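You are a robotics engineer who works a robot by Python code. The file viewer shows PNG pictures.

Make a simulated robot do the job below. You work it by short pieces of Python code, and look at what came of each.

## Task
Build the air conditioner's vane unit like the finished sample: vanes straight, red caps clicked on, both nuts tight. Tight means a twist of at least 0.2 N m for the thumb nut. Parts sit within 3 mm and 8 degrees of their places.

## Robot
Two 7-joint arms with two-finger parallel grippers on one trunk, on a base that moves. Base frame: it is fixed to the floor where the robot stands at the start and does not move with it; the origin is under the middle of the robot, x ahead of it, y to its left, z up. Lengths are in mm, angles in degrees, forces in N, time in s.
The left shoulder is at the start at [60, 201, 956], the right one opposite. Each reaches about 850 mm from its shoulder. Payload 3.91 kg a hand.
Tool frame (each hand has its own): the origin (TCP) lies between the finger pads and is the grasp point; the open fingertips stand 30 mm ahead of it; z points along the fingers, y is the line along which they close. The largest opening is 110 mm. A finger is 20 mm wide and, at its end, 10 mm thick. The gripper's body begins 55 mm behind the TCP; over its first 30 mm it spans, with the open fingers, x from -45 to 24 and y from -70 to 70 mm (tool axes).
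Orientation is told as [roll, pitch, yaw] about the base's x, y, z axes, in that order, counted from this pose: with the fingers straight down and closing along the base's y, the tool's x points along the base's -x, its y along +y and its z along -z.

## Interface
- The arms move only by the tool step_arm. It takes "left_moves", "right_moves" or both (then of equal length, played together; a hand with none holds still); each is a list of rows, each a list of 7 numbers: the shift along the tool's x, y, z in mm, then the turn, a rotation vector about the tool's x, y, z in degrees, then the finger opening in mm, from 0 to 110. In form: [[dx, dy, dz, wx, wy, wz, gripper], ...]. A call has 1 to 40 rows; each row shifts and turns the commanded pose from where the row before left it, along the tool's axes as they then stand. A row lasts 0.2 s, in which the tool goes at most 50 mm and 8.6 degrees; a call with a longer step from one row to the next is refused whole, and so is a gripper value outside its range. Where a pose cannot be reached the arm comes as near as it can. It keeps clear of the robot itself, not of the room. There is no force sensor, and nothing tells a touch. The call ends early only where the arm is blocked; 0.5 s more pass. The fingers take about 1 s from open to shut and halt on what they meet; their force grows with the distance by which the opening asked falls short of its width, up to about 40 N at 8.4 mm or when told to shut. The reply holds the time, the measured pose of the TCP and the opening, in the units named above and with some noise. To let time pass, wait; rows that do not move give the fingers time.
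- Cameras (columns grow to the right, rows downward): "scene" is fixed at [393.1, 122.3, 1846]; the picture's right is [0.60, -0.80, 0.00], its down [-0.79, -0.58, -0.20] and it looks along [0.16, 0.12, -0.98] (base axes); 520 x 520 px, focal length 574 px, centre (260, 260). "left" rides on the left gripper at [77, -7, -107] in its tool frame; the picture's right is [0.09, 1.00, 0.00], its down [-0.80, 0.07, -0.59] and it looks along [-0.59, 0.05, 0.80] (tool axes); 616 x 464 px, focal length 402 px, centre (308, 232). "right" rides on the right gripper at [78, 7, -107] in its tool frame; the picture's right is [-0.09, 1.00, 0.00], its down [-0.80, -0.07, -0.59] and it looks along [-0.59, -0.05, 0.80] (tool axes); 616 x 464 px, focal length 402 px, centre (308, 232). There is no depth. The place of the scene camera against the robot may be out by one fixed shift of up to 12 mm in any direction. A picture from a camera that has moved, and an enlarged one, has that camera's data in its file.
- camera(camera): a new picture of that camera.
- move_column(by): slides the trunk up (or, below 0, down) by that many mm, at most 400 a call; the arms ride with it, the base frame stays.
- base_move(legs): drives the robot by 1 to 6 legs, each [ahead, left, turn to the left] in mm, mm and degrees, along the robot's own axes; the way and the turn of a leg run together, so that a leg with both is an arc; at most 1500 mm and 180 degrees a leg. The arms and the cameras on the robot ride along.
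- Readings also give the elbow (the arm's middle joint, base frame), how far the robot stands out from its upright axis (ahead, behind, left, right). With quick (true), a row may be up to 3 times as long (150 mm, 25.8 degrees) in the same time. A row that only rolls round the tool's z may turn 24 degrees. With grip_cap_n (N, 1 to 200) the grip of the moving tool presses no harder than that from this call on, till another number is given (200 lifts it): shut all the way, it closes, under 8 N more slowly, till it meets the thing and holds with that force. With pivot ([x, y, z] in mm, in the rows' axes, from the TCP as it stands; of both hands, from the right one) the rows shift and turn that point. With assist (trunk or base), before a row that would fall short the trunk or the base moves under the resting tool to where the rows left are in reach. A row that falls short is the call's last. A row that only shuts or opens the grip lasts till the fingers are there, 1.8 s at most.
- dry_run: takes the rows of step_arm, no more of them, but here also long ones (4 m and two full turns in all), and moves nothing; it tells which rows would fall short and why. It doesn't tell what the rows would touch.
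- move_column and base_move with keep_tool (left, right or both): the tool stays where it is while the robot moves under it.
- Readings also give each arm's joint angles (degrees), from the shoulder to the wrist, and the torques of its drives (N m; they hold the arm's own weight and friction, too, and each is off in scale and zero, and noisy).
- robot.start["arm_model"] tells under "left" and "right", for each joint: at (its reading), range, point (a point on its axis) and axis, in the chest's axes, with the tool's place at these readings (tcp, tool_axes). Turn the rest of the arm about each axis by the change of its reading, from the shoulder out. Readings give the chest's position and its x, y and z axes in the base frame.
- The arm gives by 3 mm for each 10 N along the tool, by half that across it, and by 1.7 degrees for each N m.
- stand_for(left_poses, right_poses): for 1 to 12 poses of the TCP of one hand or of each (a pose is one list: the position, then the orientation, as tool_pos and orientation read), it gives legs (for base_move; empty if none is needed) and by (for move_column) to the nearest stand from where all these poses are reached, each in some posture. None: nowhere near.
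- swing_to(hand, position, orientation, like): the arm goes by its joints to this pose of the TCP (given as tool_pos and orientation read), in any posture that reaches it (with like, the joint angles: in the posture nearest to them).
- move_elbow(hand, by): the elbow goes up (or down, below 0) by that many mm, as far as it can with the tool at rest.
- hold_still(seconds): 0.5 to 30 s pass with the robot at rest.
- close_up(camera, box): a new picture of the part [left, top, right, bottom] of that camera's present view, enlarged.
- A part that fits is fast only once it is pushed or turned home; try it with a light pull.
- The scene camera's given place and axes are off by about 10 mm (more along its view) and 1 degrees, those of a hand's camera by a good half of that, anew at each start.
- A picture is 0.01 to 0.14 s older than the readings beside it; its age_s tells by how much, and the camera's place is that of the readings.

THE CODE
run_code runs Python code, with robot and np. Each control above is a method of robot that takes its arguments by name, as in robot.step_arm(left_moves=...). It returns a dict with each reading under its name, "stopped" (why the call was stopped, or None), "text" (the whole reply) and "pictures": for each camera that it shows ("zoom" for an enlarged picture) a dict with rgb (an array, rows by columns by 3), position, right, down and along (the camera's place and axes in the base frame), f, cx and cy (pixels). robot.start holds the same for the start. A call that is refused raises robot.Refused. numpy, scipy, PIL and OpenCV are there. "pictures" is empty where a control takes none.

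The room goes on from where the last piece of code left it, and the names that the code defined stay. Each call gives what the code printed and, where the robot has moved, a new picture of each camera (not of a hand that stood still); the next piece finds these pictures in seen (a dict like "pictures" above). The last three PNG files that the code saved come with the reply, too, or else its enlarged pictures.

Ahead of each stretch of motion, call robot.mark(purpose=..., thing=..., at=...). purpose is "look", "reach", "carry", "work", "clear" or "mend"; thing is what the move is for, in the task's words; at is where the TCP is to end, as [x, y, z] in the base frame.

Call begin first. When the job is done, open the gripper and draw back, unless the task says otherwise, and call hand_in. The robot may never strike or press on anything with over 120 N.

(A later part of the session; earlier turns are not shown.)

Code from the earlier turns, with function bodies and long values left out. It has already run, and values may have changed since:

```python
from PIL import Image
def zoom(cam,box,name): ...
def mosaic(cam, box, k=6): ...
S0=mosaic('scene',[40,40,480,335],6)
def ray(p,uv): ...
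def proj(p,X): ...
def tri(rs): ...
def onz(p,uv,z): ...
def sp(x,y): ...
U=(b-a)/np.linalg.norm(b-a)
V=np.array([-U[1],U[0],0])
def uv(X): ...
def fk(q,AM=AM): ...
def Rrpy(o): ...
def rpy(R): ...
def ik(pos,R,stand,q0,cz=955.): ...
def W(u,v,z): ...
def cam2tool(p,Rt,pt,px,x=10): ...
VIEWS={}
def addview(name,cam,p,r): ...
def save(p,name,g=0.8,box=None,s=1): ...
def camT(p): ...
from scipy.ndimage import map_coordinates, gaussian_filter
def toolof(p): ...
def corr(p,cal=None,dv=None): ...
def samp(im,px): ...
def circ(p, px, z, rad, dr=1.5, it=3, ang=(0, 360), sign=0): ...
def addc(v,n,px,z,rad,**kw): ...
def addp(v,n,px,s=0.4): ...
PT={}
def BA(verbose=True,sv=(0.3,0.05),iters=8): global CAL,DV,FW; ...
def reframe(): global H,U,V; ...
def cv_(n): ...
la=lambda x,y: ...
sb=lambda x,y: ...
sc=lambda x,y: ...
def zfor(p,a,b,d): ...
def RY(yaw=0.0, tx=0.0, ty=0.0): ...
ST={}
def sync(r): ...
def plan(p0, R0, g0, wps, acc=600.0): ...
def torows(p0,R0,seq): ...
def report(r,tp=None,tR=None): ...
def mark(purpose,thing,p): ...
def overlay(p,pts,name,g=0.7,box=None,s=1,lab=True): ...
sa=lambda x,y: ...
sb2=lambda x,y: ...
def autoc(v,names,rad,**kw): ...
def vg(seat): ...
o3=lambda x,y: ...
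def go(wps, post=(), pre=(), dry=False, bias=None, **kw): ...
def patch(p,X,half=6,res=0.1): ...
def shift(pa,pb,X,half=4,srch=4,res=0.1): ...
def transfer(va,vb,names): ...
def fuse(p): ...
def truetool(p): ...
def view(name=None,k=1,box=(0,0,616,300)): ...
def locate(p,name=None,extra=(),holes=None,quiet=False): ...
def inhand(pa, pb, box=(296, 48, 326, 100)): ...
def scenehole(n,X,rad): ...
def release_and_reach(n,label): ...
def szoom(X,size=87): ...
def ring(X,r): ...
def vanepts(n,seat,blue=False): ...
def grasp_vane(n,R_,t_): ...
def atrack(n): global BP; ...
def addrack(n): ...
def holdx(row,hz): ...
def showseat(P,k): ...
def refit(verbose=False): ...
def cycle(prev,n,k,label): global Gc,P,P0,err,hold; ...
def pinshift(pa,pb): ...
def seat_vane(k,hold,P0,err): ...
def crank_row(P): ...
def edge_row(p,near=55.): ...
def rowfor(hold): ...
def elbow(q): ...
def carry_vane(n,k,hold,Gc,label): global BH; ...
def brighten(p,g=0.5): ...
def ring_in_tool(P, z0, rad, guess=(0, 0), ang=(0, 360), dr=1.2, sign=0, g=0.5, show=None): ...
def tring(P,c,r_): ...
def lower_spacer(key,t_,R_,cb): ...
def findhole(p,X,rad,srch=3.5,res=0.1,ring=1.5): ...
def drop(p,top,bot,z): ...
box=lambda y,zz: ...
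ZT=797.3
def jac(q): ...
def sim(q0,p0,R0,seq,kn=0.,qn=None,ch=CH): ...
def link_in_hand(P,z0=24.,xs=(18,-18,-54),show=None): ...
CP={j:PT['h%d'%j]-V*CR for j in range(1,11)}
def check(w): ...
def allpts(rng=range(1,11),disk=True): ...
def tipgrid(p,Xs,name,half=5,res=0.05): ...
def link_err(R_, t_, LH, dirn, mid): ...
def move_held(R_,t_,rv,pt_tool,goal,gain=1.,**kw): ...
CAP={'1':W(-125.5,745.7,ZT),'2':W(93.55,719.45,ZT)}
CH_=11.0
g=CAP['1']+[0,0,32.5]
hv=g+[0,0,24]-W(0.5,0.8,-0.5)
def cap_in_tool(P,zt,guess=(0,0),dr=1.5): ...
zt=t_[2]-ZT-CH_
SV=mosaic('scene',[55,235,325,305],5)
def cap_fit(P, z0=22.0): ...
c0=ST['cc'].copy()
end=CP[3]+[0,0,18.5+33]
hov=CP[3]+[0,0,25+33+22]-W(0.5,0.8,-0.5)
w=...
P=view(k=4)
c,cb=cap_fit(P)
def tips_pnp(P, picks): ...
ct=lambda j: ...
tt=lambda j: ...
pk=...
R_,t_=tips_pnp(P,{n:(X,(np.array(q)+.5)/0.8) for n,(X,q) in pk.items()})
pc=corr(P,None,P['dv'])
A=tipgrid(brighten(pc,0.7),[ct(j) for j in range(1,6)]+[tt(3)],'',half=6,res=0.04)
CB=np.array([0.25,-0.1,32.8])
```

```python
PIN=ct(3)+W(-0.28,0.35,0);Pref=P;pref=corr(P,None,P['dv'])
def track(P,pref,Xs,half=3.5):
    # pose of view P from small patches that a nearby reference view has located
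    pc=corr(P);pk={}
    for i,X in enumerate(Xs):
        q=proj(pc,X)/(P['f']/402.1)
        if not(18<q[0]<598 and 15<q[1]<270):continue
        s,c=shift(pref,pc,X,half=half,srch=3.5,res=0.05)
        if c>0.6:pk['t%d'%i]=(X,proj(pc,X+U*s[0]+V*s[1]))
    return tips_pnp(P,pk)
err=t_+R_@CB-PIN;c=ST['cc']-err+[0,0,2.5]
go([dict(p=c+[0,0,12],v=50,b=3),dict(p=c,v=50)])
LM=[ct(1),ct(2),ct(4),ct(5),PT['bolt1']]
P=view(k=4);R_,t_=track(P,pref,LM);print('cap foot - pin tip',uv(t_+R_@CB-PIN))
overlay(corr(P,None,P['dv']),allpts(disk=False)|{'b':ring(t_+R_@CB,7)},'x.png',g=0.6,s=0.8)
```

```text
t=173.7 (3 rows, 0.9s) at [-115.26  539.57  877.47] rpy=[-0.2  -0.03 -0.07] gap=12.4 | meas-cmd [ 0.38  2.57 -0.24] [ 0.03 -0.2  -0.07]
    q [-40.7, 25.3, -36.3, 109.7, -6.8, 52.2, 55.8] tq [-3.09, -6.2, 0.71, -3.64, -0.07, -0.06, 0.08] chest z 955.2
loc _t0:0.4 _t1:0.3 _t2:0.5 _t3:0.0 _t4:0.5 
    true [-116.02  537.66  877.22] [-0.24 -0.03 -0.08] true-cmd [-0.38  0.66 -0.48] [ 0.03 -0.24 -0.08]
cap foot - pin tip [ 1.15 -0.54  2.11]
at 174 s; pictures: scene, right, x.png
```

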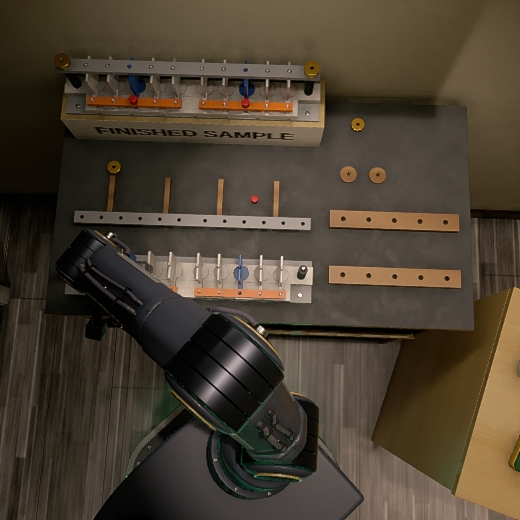

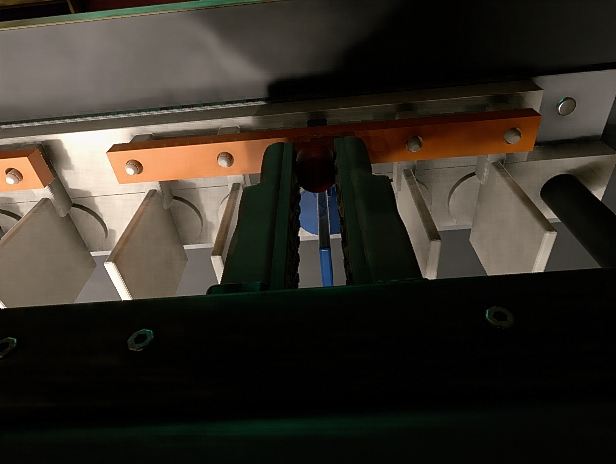

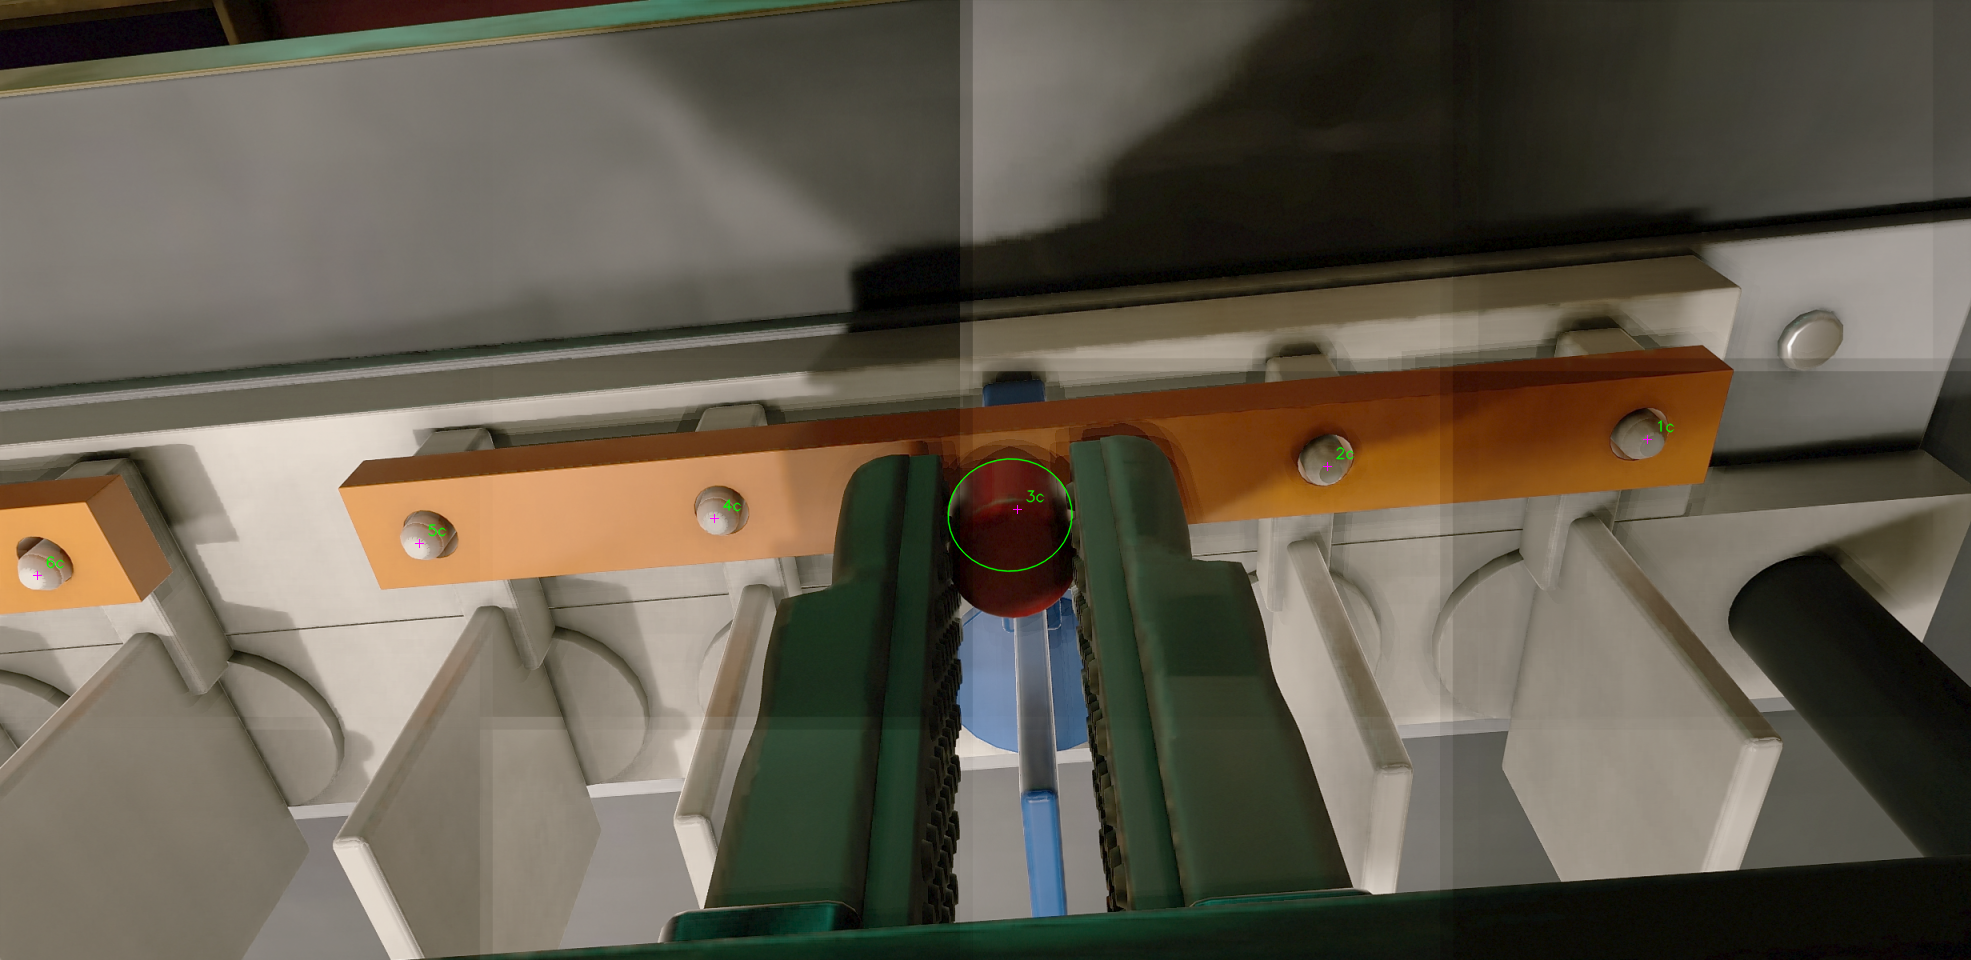

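```python
pref=corr(P,None,P['dv']);c=ST['cc']+W(-0.6,0.35,0)
go([dict(p=c+[0,0,-0.8],v=10,b=0.5),dict(p=c+[0,0,-8.8],v=14)])
P=view(k=4);R_,t_=track(P,pref,LM);print('cap foot - link top',uv(t_+R_@CB-PIN+[0,0,6.7]));cap_fit(P)
save(P,'x.png',g=0.55,box=(800,350,1700,950),s=1.5)
```

```text
t=175.0 (4 rows, 1.3s) at [-115.93  537.3   869.38] rpy=[-0.23 -0.04 -0.25] gap=12.4 | meas-cmd [ 0.31 -0.04  0.48] [ 0.03 -0.23 -0.25]
    q [-39.8, 26.4, -36.0, 110.0, -6.2, 50.7, 55.3] tq [-3.57, -6.12, 0.13, -3.4, -0.21, -0.23, 0.06] chest z 955.3
loc _t0:0.1 _t1:0.2 _t2:0.2 _t3:0.4 _t4:0.2 
    true [-116.9   538.04  868.99] [-0.25 -0.02 -0.17] true-cmd [-0.67  0.7   0.09] [ 0.02 -0.25 -0.17]
cap foot - link top [ 0.27 -0.16  0.59]
   20.5 [ 1.01  0.11 21.1 ] 0.026 [ 1.02  0.14 31.5 ] 0.089
   22.0 [ 0.09  0.07 22.6 ] 0.025 [ 0.33  0.07 33.  ] 0.112
   23.5 [-0.83  0.03 24.1 ] 0.024 [-0.34  0.01 34.5 ] 0.106
at 175 s; pictures: scene, right, x.png
```

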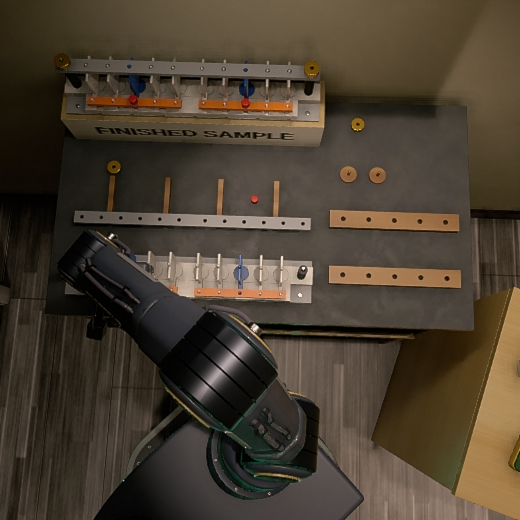

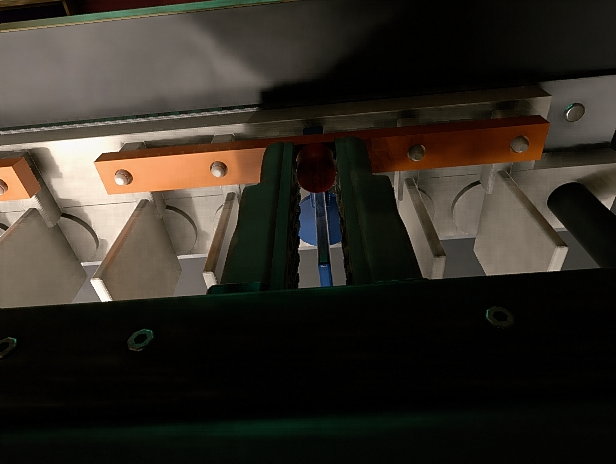

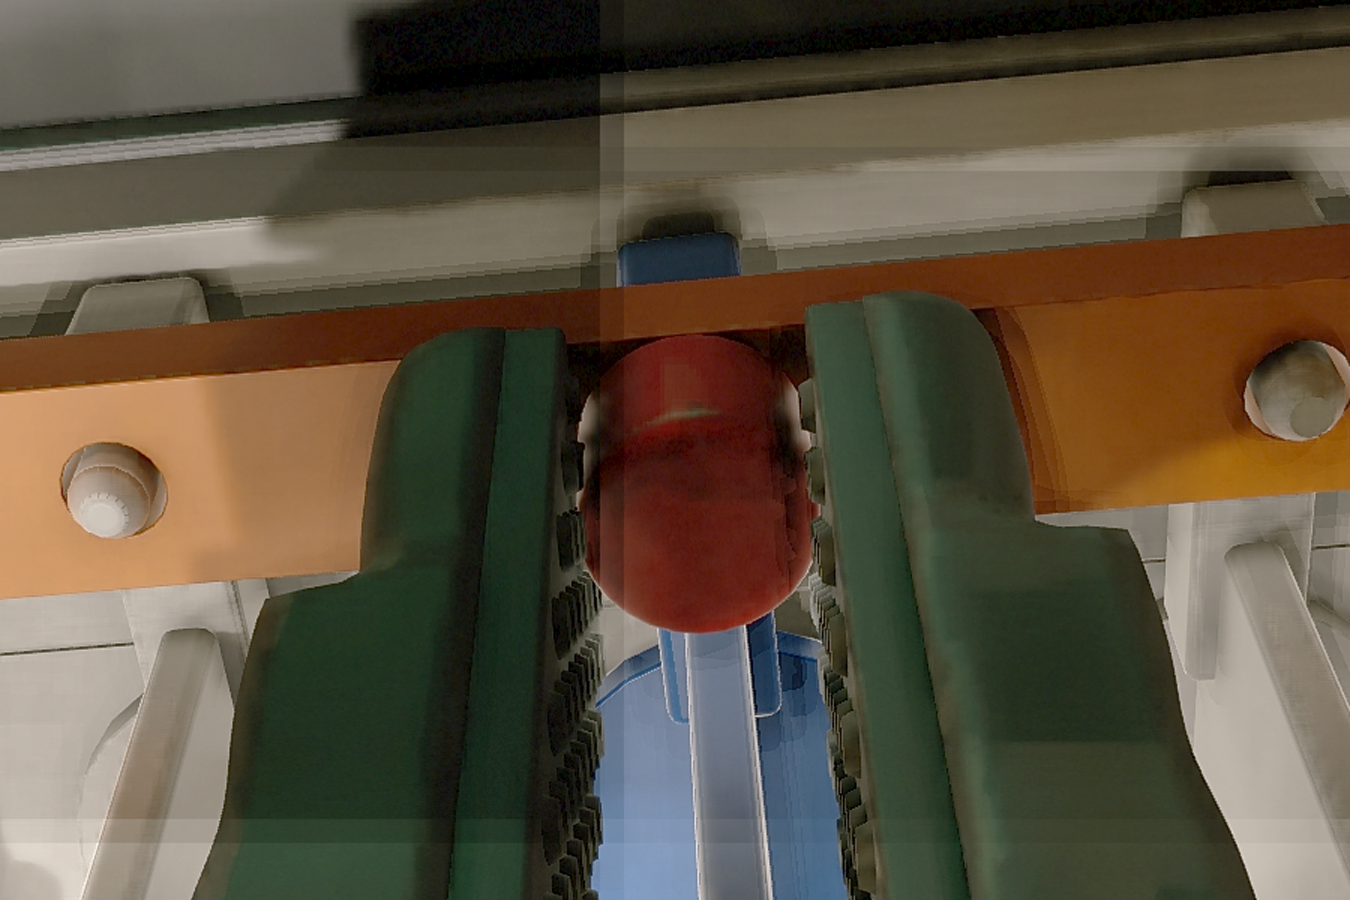

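```python
pref=corr(P,None,P['dv']);c_seat=ST['cc'].copy();P_pre=P
mark('work','press the red cap home',ST['p']-[0,0,1])
go([dict(p=c_seat+[0,0,-6.5],v=12)],post=[])
P=view(k=4);R_,t_=track(P,pref,LM);print('cap foot - link top',uv(t_+R_@CB-PIN+[0,0,6.7]));cap_fit(P)
save(P,'x.png',g=0.55,box=(800,350,1700,950),s=1.5)
```

```text
t=175.8 (3 rows, 0.8s) at [-116.96  537.4   868.59] rpy=[-0.06 -0.06 -0.15] gap=12.4 | meas-cmd [-0.72  0.06  6.19] [ 0.06 -0.06 -0.15]
    q [-39.7, 26.5, -35.9, 110.1, -6.2, 50.4, 55.2] tq [-1.64, -2.25, 0.26, -0.51, 0.01, -0.73, 0.03] chest z 955.2
loc _t0:0.3 _t1:0.4 _t2:0.2 _t3:0.3 _t4:0.5 
    true [-116.72  537.88  868.62] [-0.06 -0.04 -0.15] true-cmd [-0.48  0.53  6.22] [ 0.04 -0.06 -0.15]
cap foot - link top [ 0.34 -0.31  0.21]
   20.5 [ 1.01  0.11 21.1 ] 0.028 [ 0.87 -0.07 31.5 ] 0.072
   22.0 [ 0.09  0.07 22.6 ] 0.026 [ 0.19 -0.1  33.  ] 0.045
   23.5 [-0.83  0.03 24.1 ] 0.022 [-0.47 -0.15 34.5 ] 0.045
at 176 s; pictures: scene, x.png
```

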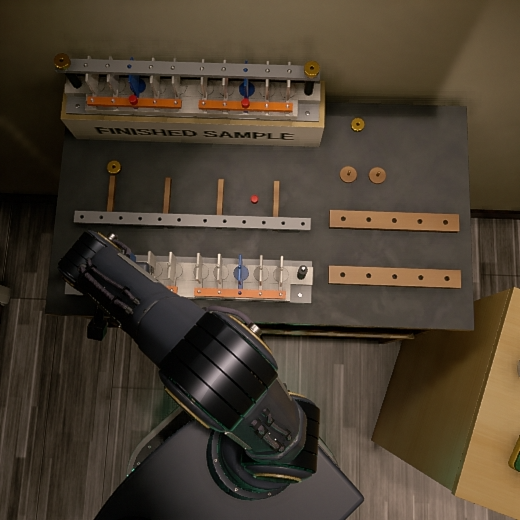

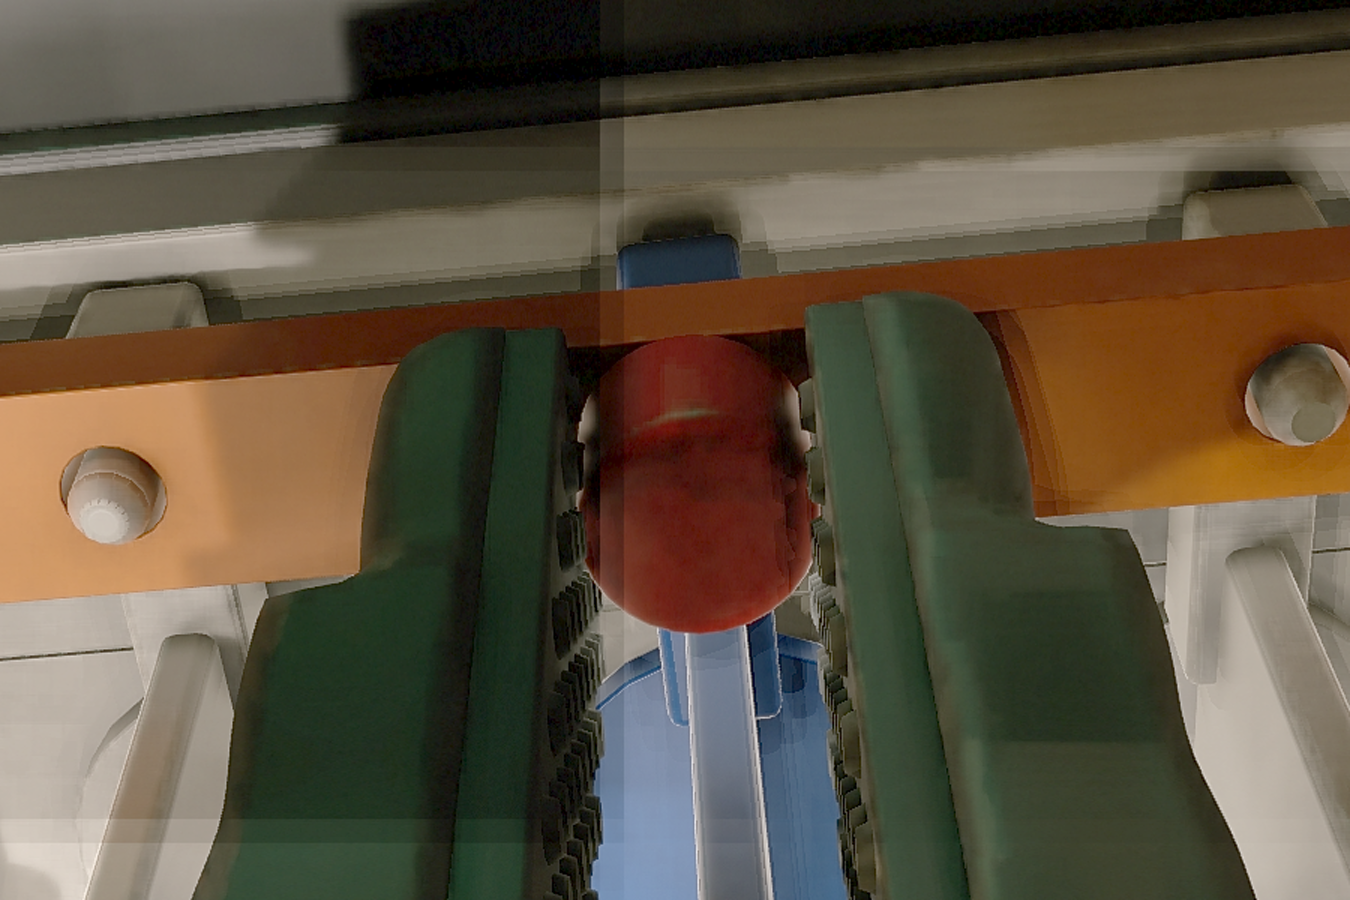

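```python
pref2=corr(P,None,P['dv']);P_press=P
mark('work','light pull on the red cap',ST['p']+[0,0,2.5])
go([dict(p=c_seat+[0,0,2.6],v=15)])
P=view(k=4);R_,t_=track(P,pref2,[PT['bolt1'],ct(6),W(-206.06,529.16,817.3)]);print('cap foot - link top',uv(t_+R_@CB-PIN+[0,0,6.7]));cap_fit(P)
save(np.vstack([P_press['rgb'][350:950,300:2300],P['rgb'][350:950,300:2300]]),'x.png',g=0.55)
```

```text
t=176.9 (4 rows, 1.1s) at [-116.02  539.43  869.48] rpy=[-0.18  0.03 -0.17] gap=12.4 | meas-cmd [ 0.22  2.08 -2.02] [-0.03 -0.18 -0.17]
    q [-39.8, 26.2, -36.0, 110.0, -6.3, 51.0, 55.3] tq [-3.26, -6.2, 0.25, -4.27, -0.18, -0.02, 0.03] chest z 955.1
loc _t0:0.3 _t2:0.2 
    true [-116.22  538.21  870.06] [-0.08  0.09 -0.15] true-cmd [ 0.02  0.86 -1.45] [-0.09 -0.08 -0.15]
cap foot - link top [ 0.85 -0.06  1.65]
   20.5 [ 1.02  0.1  21.1 ] 0.027 [ 1.09  0.24 31.5 ] 0.117
   22.0 [ 0.09  0.07 22.6 ] 0.024 [ 0.42 -0.48 33.  ] 0.141
   23.5 [-0.82  0.02 24.1 ] 0.022 [-0.27 -0.46 34.5 ] 0.143
at 177 s; pictures: scene, x.png
```

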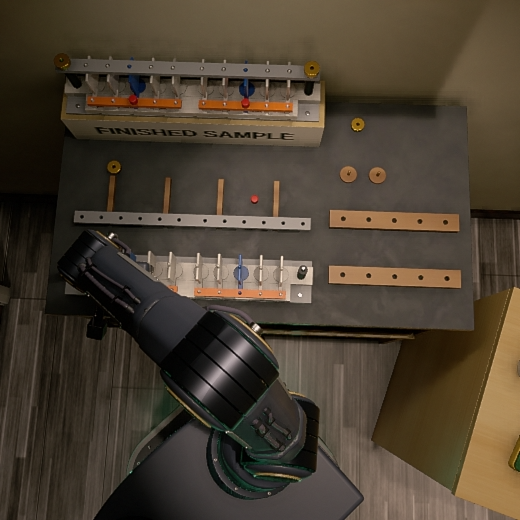

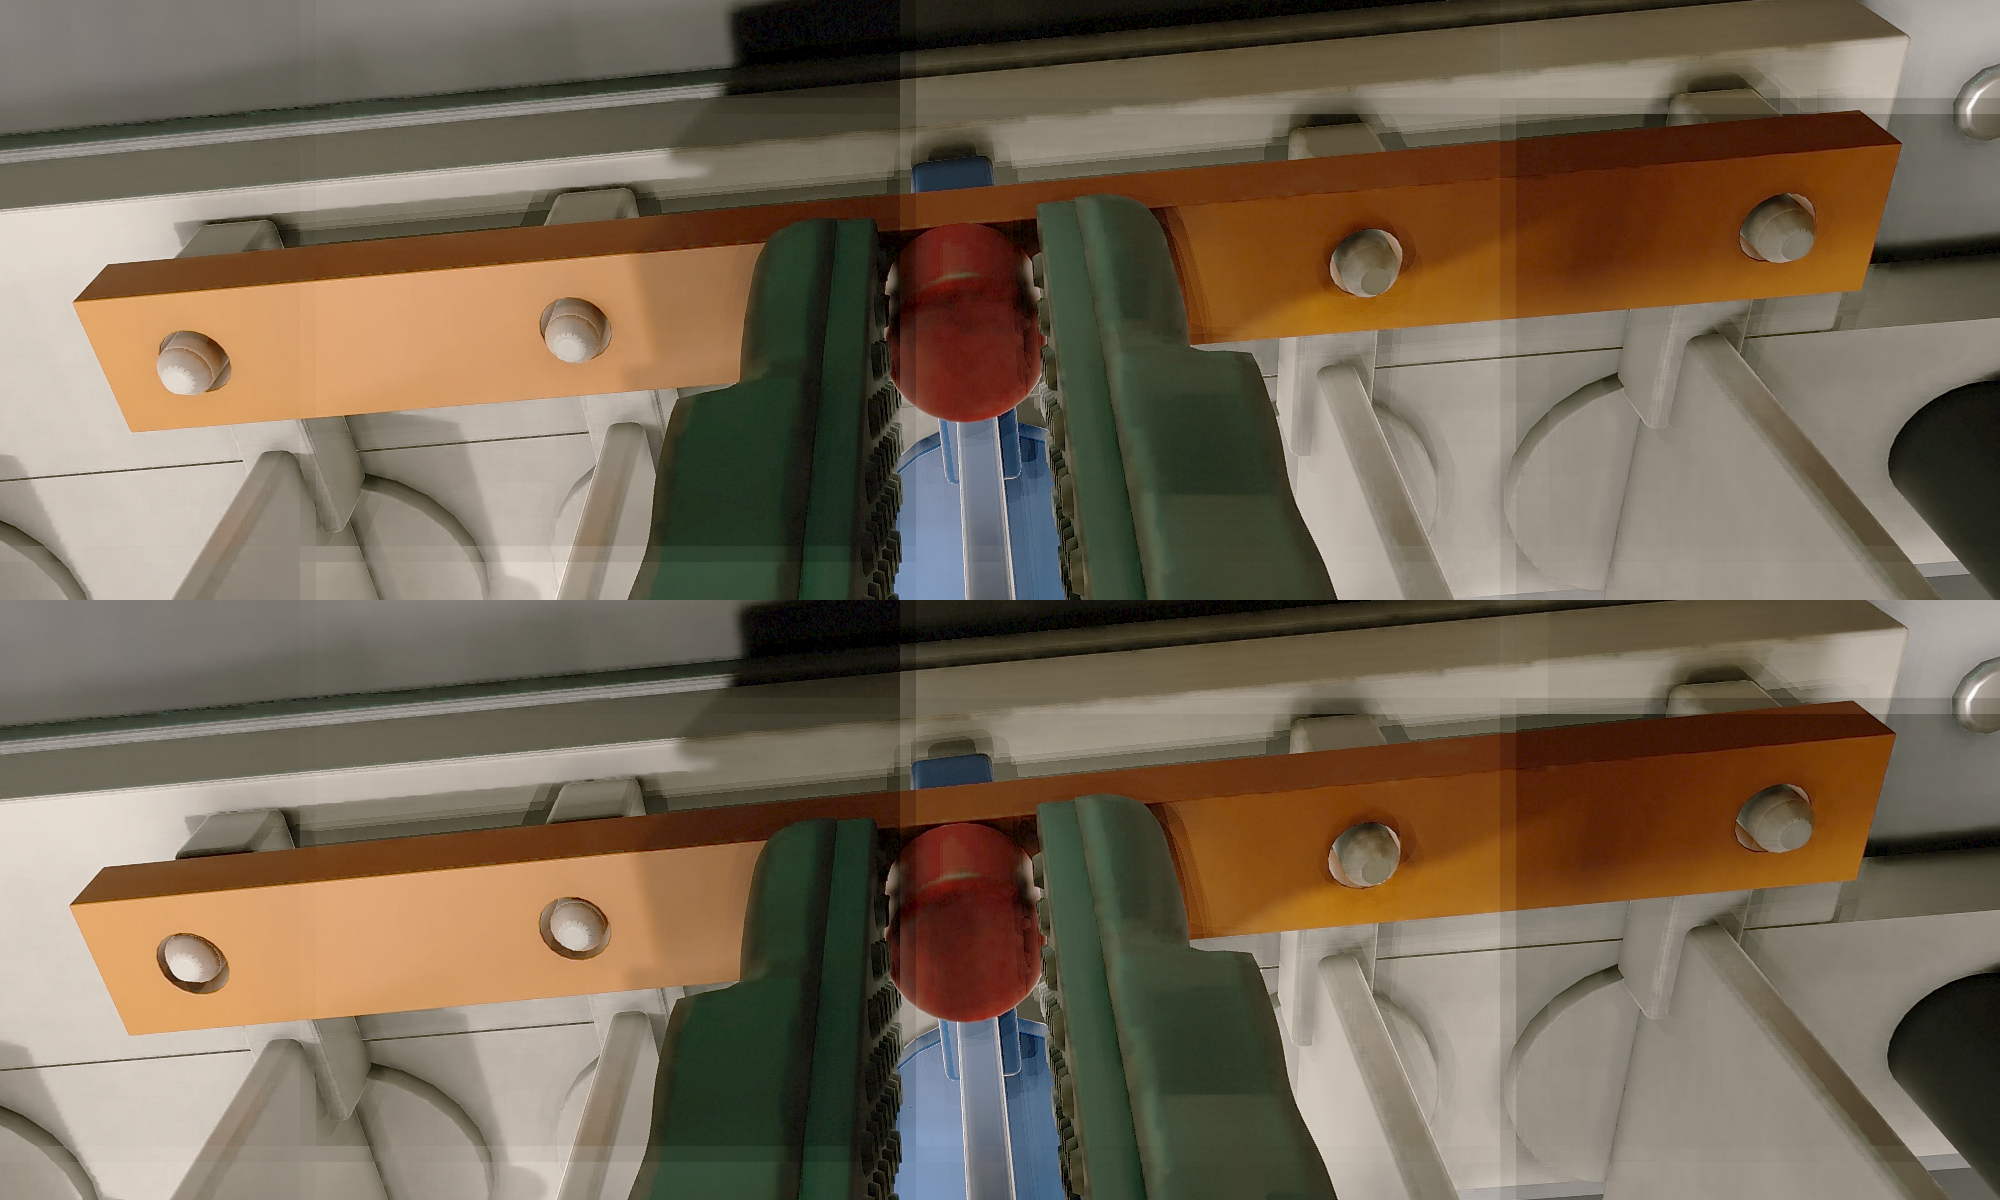

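```python
S=corr(VIEWS['S0'])
# sample: link holes and caps
Hs=[circ(S,sp(*q),925,3.2,dr=0.7,ang=a)[3] for q,a in [((278.5,321),(0,360)),((1316,353),(0,360))]]
print([uv(x) for x in Hs],np.linalg.norm(Hs[1]-Hs[0]))
zl=zfor(S,proj(S,Hs[0]),proj(S,Hs[1]),336);Hs=[onz(S,proj(S,x),zl) for x in Hs];print('link top',zl,[uv(x) for x in Hs])
for q,f_ in (((493,314),72/336),((1092,332),264/336)):
    ax=Hs[0]+(Hs[1]-Hs[0])*f_
    for dz in (0,1):
        X=circ(S,proj(S,ax+[0,0,dz]),zl+dz,7,dr=0.8,ang=(215,325))
        X2=circ(S,proj(S,ax+[0,0,dz+10.4]),zl+dz+10.4,6.95,dr=0.8,ang=(20,160))
        print(dz,'foot',uv(X[3]-ax)[:2],round(X[1],2),'top',uv(X2[3]-ax)[:2],round(X2[1],2))
X=circ(S,proj(S,CAP['2']),ZT,7,dr=0.8,ang=(215,325));X2=circ(S,proj(S,CAP['2']+[0,0,10.4]),ZT+10.4,6.95,dr=0.8,ang=(20,160));print('loose cap',uv(X[3]),X[1],uv(X2[3]),X2[1])
# mine: depth of the link's top in the tool when pressed, from its end corners' distance
Rt,tt_=toolof(P_press);pc=corr(P_press)
def intool(px,z):
    o,d=ray(pc,np.array(px,float));o=Rt.T@(o-tt_);d=Rt.T@d;return o+d*(z-o[2])/d[2]
for z in (32,33,34):
    a=[intool(q,z) for q in [(373.5,651),(431.5,782),(2202,493),(2161,640)]];print(z,np.linalg.norm(a[0]-a[2]),np.linalg.norm(a[1]-a[3]),np.linalg.norm(a[0]-a[1]))
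print('link length',np.linalg.norm(onz(S,sp(778,613),805.3)-onz(S,sp(1229.5,599.5),805.3)))
save(S0,'x.png',0.7,box=(1170,330,1300,440),s=8)
```

```text
[array([-188.67,  849.66,  925.  ]), array([147.26, 849.71, 925.  ])] 335.9293323493807
link top 924.8000000000306 [array([-188.74,  849.76,  924.8 ]), array([147.26, 849.81, 924.8 ])]
0 foot [-0.16  0.15] 6.86 top [-0.2   0.47] 6.91
1 foot [ 0.1  -0.33] 6.86 top [ 0.07 -0.03] 6.9
0 foot [-0.05 -0.07] 6.65 top [-0.07  0.77] 6.66
1 foot [ 0.01 -0.57] 6.65 top [-0.02  0.26] 6.66
loose cap [ 93.63 719.52 797.3 ] 6.870639301741375 [ 93.64 719.66 807.7 ] 6.84295055278096
32 160.08427984718998 160.2455413778138 13.81710674421431
33 161.30604485478463 161.46853713520713 13.922559056848618
34 162.52780986237934 162.69153289260046 14.028011369482918
link length 161.95789004010902
at 177 s; pictures: x.png
```

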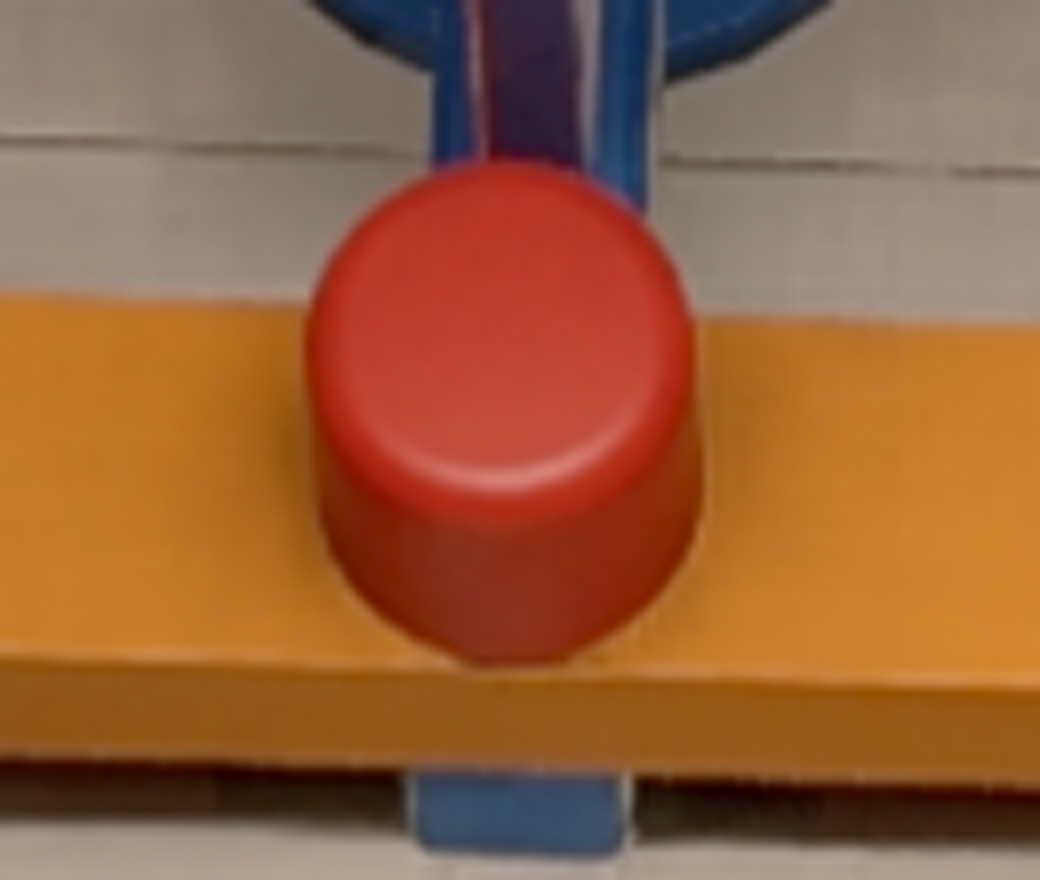

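```python
mark('work','press the red cap home',ST['p']-[0,0,1.5])
go([dict(p=c_seat+[0,0,-10.5],v=16)])
P=view(k=4);cap_fit(P)
def rowprof(P,cols,rows):
    a=P['rgb'][rows[0]:rows[1],cols[0]:cols[1]].astype(float).mean(1);g=np.linalg.norm(np.gradient(gaussian_filter(np.log(a+10),(1,0)),axis=0),axis=1)
    i=g.argmax();return rows[0]+i+0.5*(g[i-1]-g[i+1])/(g[i-1]-2*g[i]+g[i+1])
for n,p in (('before',P_pre),('press',P_press),('firm',P)):print(n,'blue arm end',round(rowprof(p,(1235,1275),(497,520)),2),'link foot edge',round(rowprof(p,(1235,1275),(525,550)),2),'cap rim',round(rowprof(p,(1255,1275),(760,785)),2))
save(np.vstack([P_press['rgb'][450:900,900:1650],P['rgb'][450:900,900:1650]]),'x.png',g=0.55,s=1.5)
```

```text
t=178.1 (5 rows, 1.2s) at [-116.71  537.73  868.69] rpy=[-0.02 -0.21 -0.18] gap=12.4 | meas-cmd [-0.47  0.38 10.29] [ 0.21 -0.02 -0.18]
    q [-39.7, 26.5, -35.9, 110.2, -6.3, 50.1, 55.3] tq [0.02, 0.4, 0.7, 0.62, 0.17, -1.16, 0.01] chest z 955.4
   20.5 [ 1.    0.12 21.1 ] 0.028 [ 0.85 -0.08 31.5 ] 0.052
   22.0 [ 0.09  0.07 22.6 ] 0.024 [ 0.18 -0.1  33.  ] 0.048
   23.5 [-0.83  0.03 24.1 ] 0.026 [-0.49 -0.14 34.5 ] 0.044
before blue arm end 507.82 link foot edge 536.28 cap rim 771.04
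press blue arm end 513.12 link foot edge 538.38 cap rim 771.06
firm blue arm end 498.51 link foot edge 538.78 cap rim 771.05
at 178 s; pictures: scene, x.png
```

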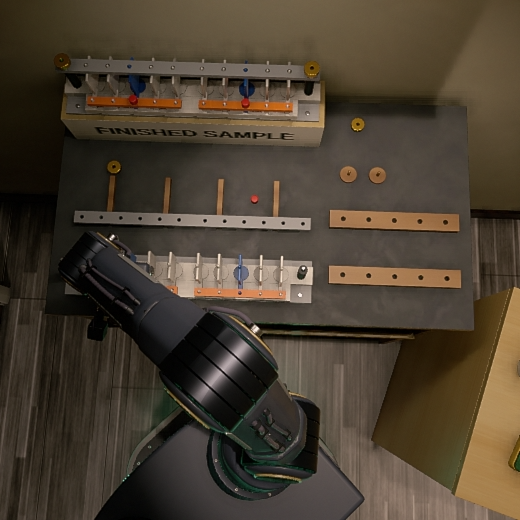

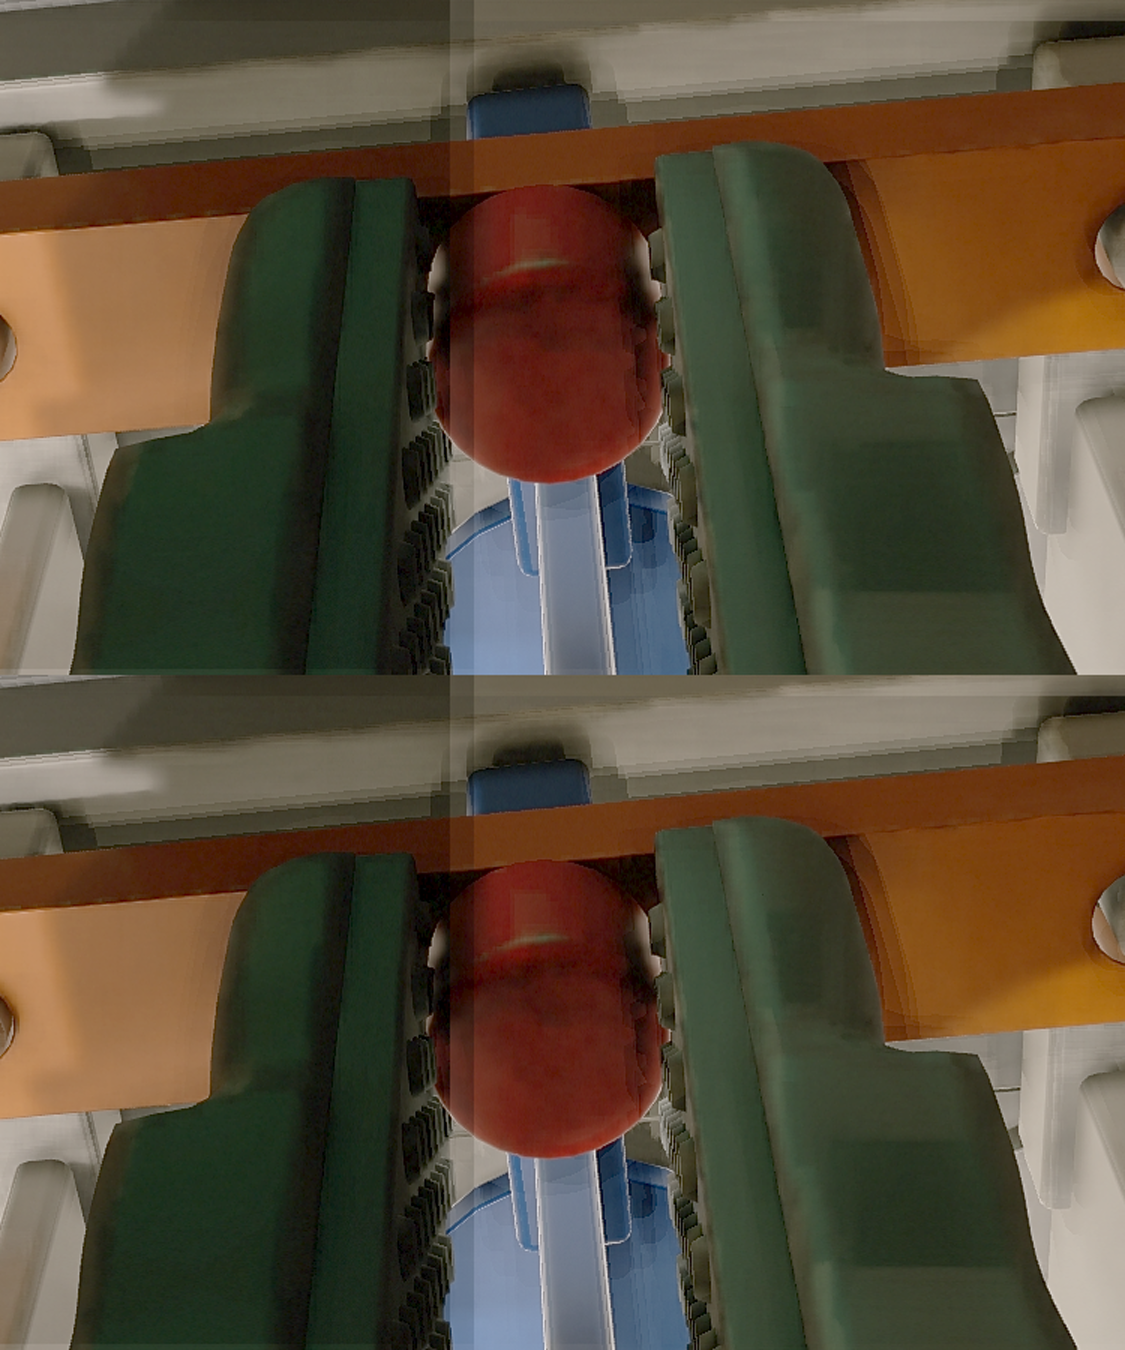

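```python
g=CAP['2']+[0,0,32.5]
mark('clear','red cap',ST['p']+[0,0,70]);go([dict(p=c_seat+[0,0,0.2],v=40)],post=[26])
c=ST['cc'].copy();mark('reach','second red cap',g)
hv=g+[0,0,24]-W(0.5,0.8,-0.5)
w=[dict(p=c+[0,0,35],v=120),dict(p=c+[0,0,72],b=14,v=180),dict(p=W(-40,615,940),b=30),dict(p=np.r_[hv[:2],900],R=RY(0),b=25),dict(p=hv,v=120)]
check(w);go(w)
P=view(k=4);R_,t_=locate(P)
zt=t_[2]-ZT-CH_;c,cb=cap_in_tool(P,zt,guess=(R_.T@(CAP['2']-t_))[:2])
overlay(corr(P),{'a':tring(P,c,6.95),'b':tring(P,cb,7)},'x.png',g=0.7,s=0.6)
z=szoom(CP[3]+[0,0,30]);overlay(z,allpts(range(1,6),False)|{'c':ring(CP[3]+[0,0,18.8+10.4],6.95),'f':ring(CP[3]+[0,0,18.8],7)},'y.png',s=2,lab=False,g=0.6)
```

```text
t=179.5 (3 rows, 1.4s) at [-117.2   538.9   868.66] rpy=[-0.22 -0.17 -0.08] gap=25.4 | meas-cmd [-0.96  1.55 -0.45] [ 0.17 -0.22 -0.08]
    q [-39.8, 26.4, -35.9, 110.1, -6.4, 50.6, 55.5] tq [-3.32, -5.67, 0.56, -3.7, -0.07, 0.02, 0.03] chest z 955.5
14 rows; end [ -4.  24. -45.  98.   0.  53.   8.] max/row [7.  2.4 1.7 2.5 2.7 5.  8.4] min elbow z 1250
14 every row is in reach
t=182.8 (14 rows, 3.3s) at [ 94.76 718.71 852.16] rpy=[-0.31 -0.09 -0.14] gap=25.4 | meas-cmd [ 1.71  0.06 -2.14] [ 0.09 -0.31 -0.14]
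    q [-3.8, 23.5, -44.5, 98.4, 0.2, 52.0, 8.2] tq [-3.69, -6.94, 0.09, -3.93, -0.07, -0.01, 0.07] chest z 955.6
loc r10:0.1 r11:0.2 r12:0.1 
    true [ 94.38 717.99 852.15] [-0.25 -0.05 -0.14] true-cmd [ 1.33 -0.66 -2.15] [ 0.05 -0.25 -0.14]
  cap far rim [-1.75  0.9  44.45] 0.004 foot [-1.59  0.92 54.85] 0.021
at 183 s; pictures: scene, right, x.png, y.png
```

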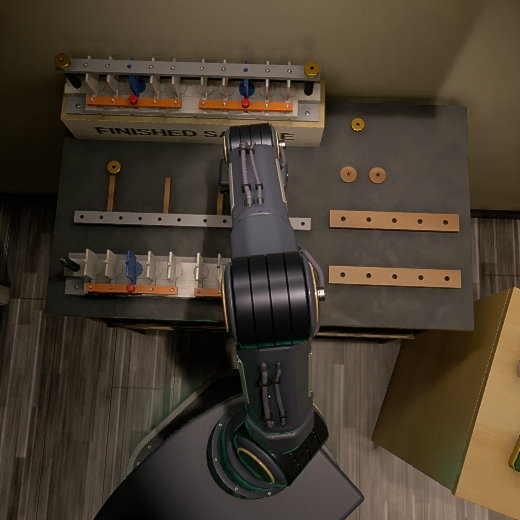

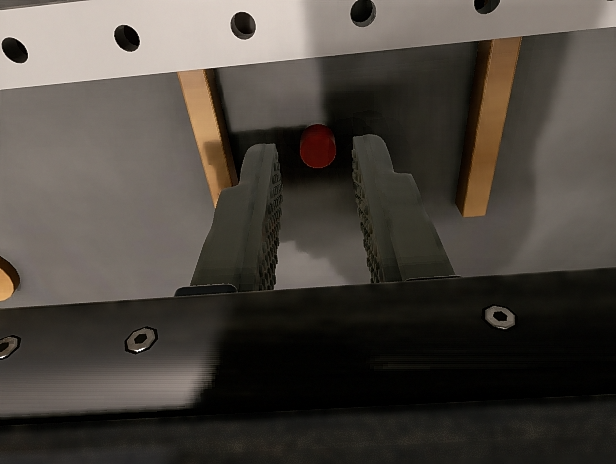

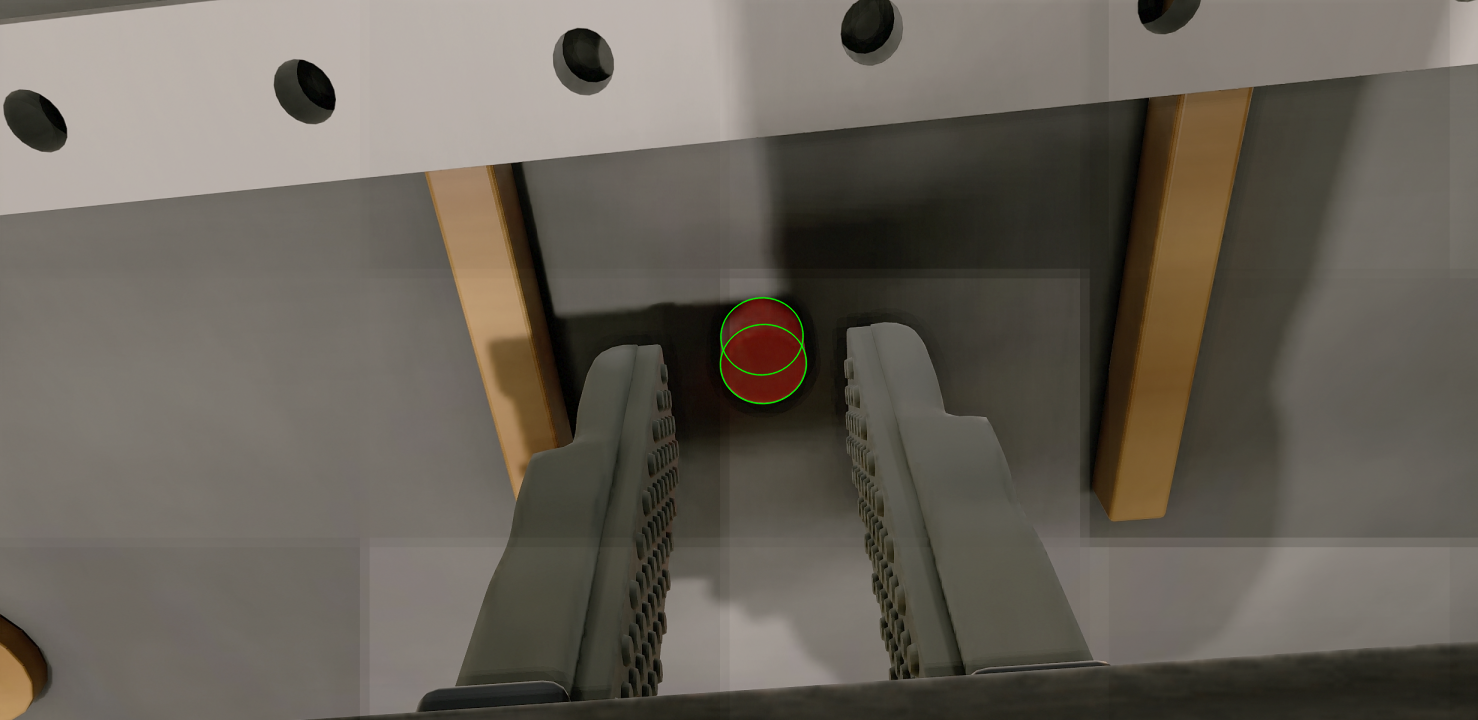

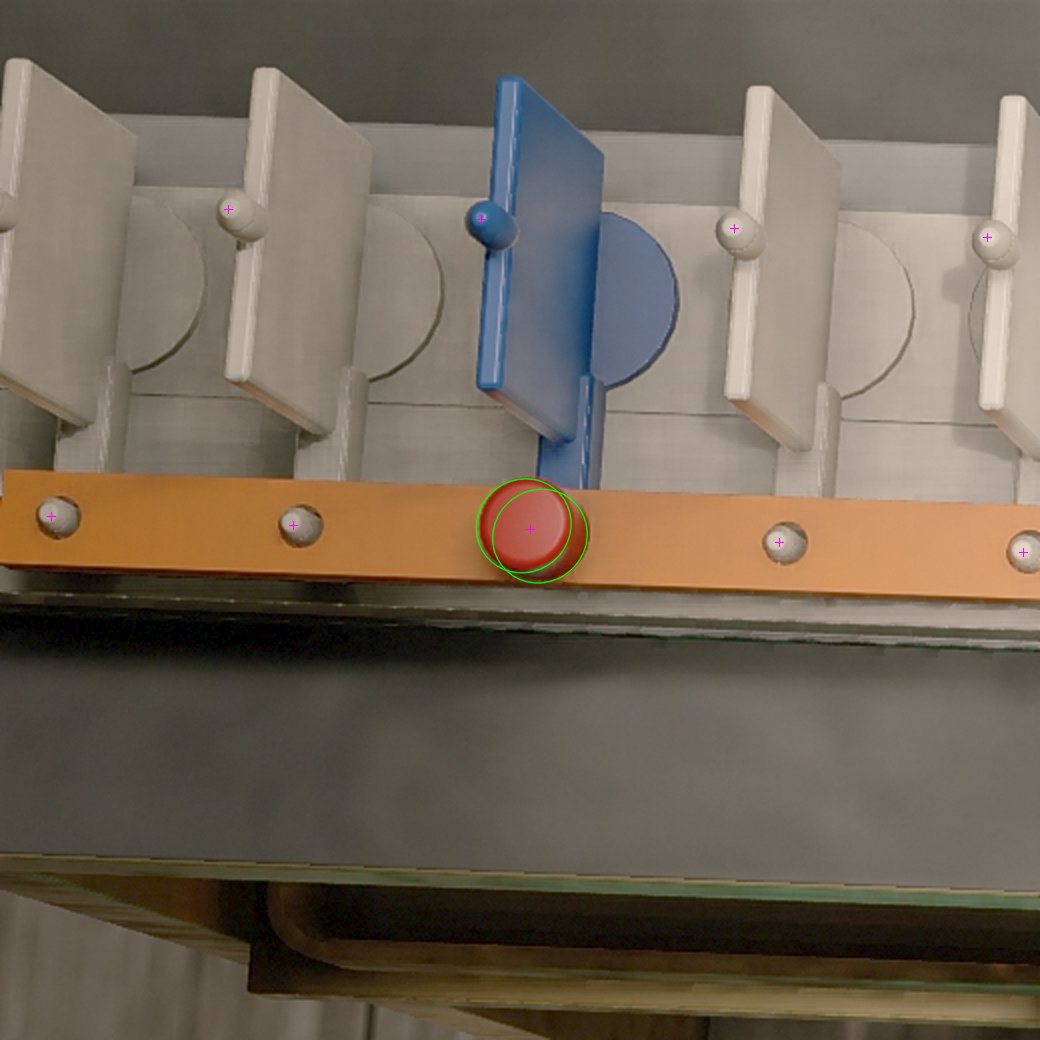

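```python
VIEWS['hovCap2']=P
go([dict(p=ST['cc']+R_@[-1.3,0.7,21.8],v=60)],post=[0])
P=view(k=3);R_,t_=locate(P);zb2=t_[2]-ZT;print('cap foot z in tool',zb2)
c0=ST['cc'].copy();end=CP[8]+[0,0,18.8+zb2]
mark('carry','red cap onto the right blue pin',end)
hov=CP[8]+[0,0,25+33+22]-W(0,0.5,-0.5)
w=[dict(p=c0+[0,0,20],v=70,b=6),dict(p=W(90,690,938),b=35,v=200),dict(p=np.r_[hov[:2],938],b=15,v=200),dict(p=hov,v=100)]
check(w);go(w)
P=view(k=4);R_,t_=locate(P);c,cb=cap_fit(P,zb2-11)
overlay(corr(P,None,P['dv']),allpts(disk=False)|{'bolt':PT['bolt2']},'x.png',g=0.6,s=0.8)
```

```text
t=184.5 (4 rows, 1.7s) at [ 92.31 719.76 831.68] rpy=[-0.18 -0.04 -0.08] gap=12.4 | meas-cmd [-0.14 -0.21 -0.82] [ 0.04 -0.18 -0.08]
    q [-1.2, 26.3, -43.1, 98.7, 2.1, 49.0, 6.7] tq [-3.54, -7.78, -0.07, -3.64, -0.07, 0.03, 0.04] chest z 955.6
loc r9:0.2 r10:0.3 r11:0.1 
    true [ 93.39 720.82 830.99] [-0.16 -0.03 -0.13] true-cmd [ 0.94  0.85 -1.51] [ 0.03 -0.16 -0.13]
cap foot z in tool 33.69335270289628
12 rows; end [-31. -10. -39. 129. -31.  60.  53.] max/row [5.8 7.2 5.1 6.9 6.5 5.2 9.9] min elbow z 1242
12 every row is in reach
t=187.2 (12 rows, 2.7s) at [ 76.34 537.02 895.87] rpy=[-0.32  0.05 -0.15] gap=12.4 | meas-cmd [ 1.05 -0.07 -1.94] [-0.05 -0.32 -0.15]
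    q [-27.5, -9.6, -36.1, 128.9, -30.1, 59.7, 52.0] tq [-0.49, -0.47, 2.31, -3.64, -0.13, -0.01, 0.07] chest z 955.6
loc  
    true [ 75.38 537.12 895.49] [-0.26  0.02 -0.16] true-cmd [ 0.08  0.03 -2.32] [-0.03 -0.26 -0.16]
   21.193352702896277 [ 1.88 -0.02 21.79] 0.025 [ 1.75  0.06 32.19] 0.018
   22.693352702896277 [ 0.98 -0.05 23.29] 0.026 [ 1.1   0.03 33.69] 0.017
   24.193352702896277 [ 0.07 -0.09 24.79] 0.023 [ 0.45 -0.01 35.19] 0.011
at 187 s; pictures: scene, right, x.png
```

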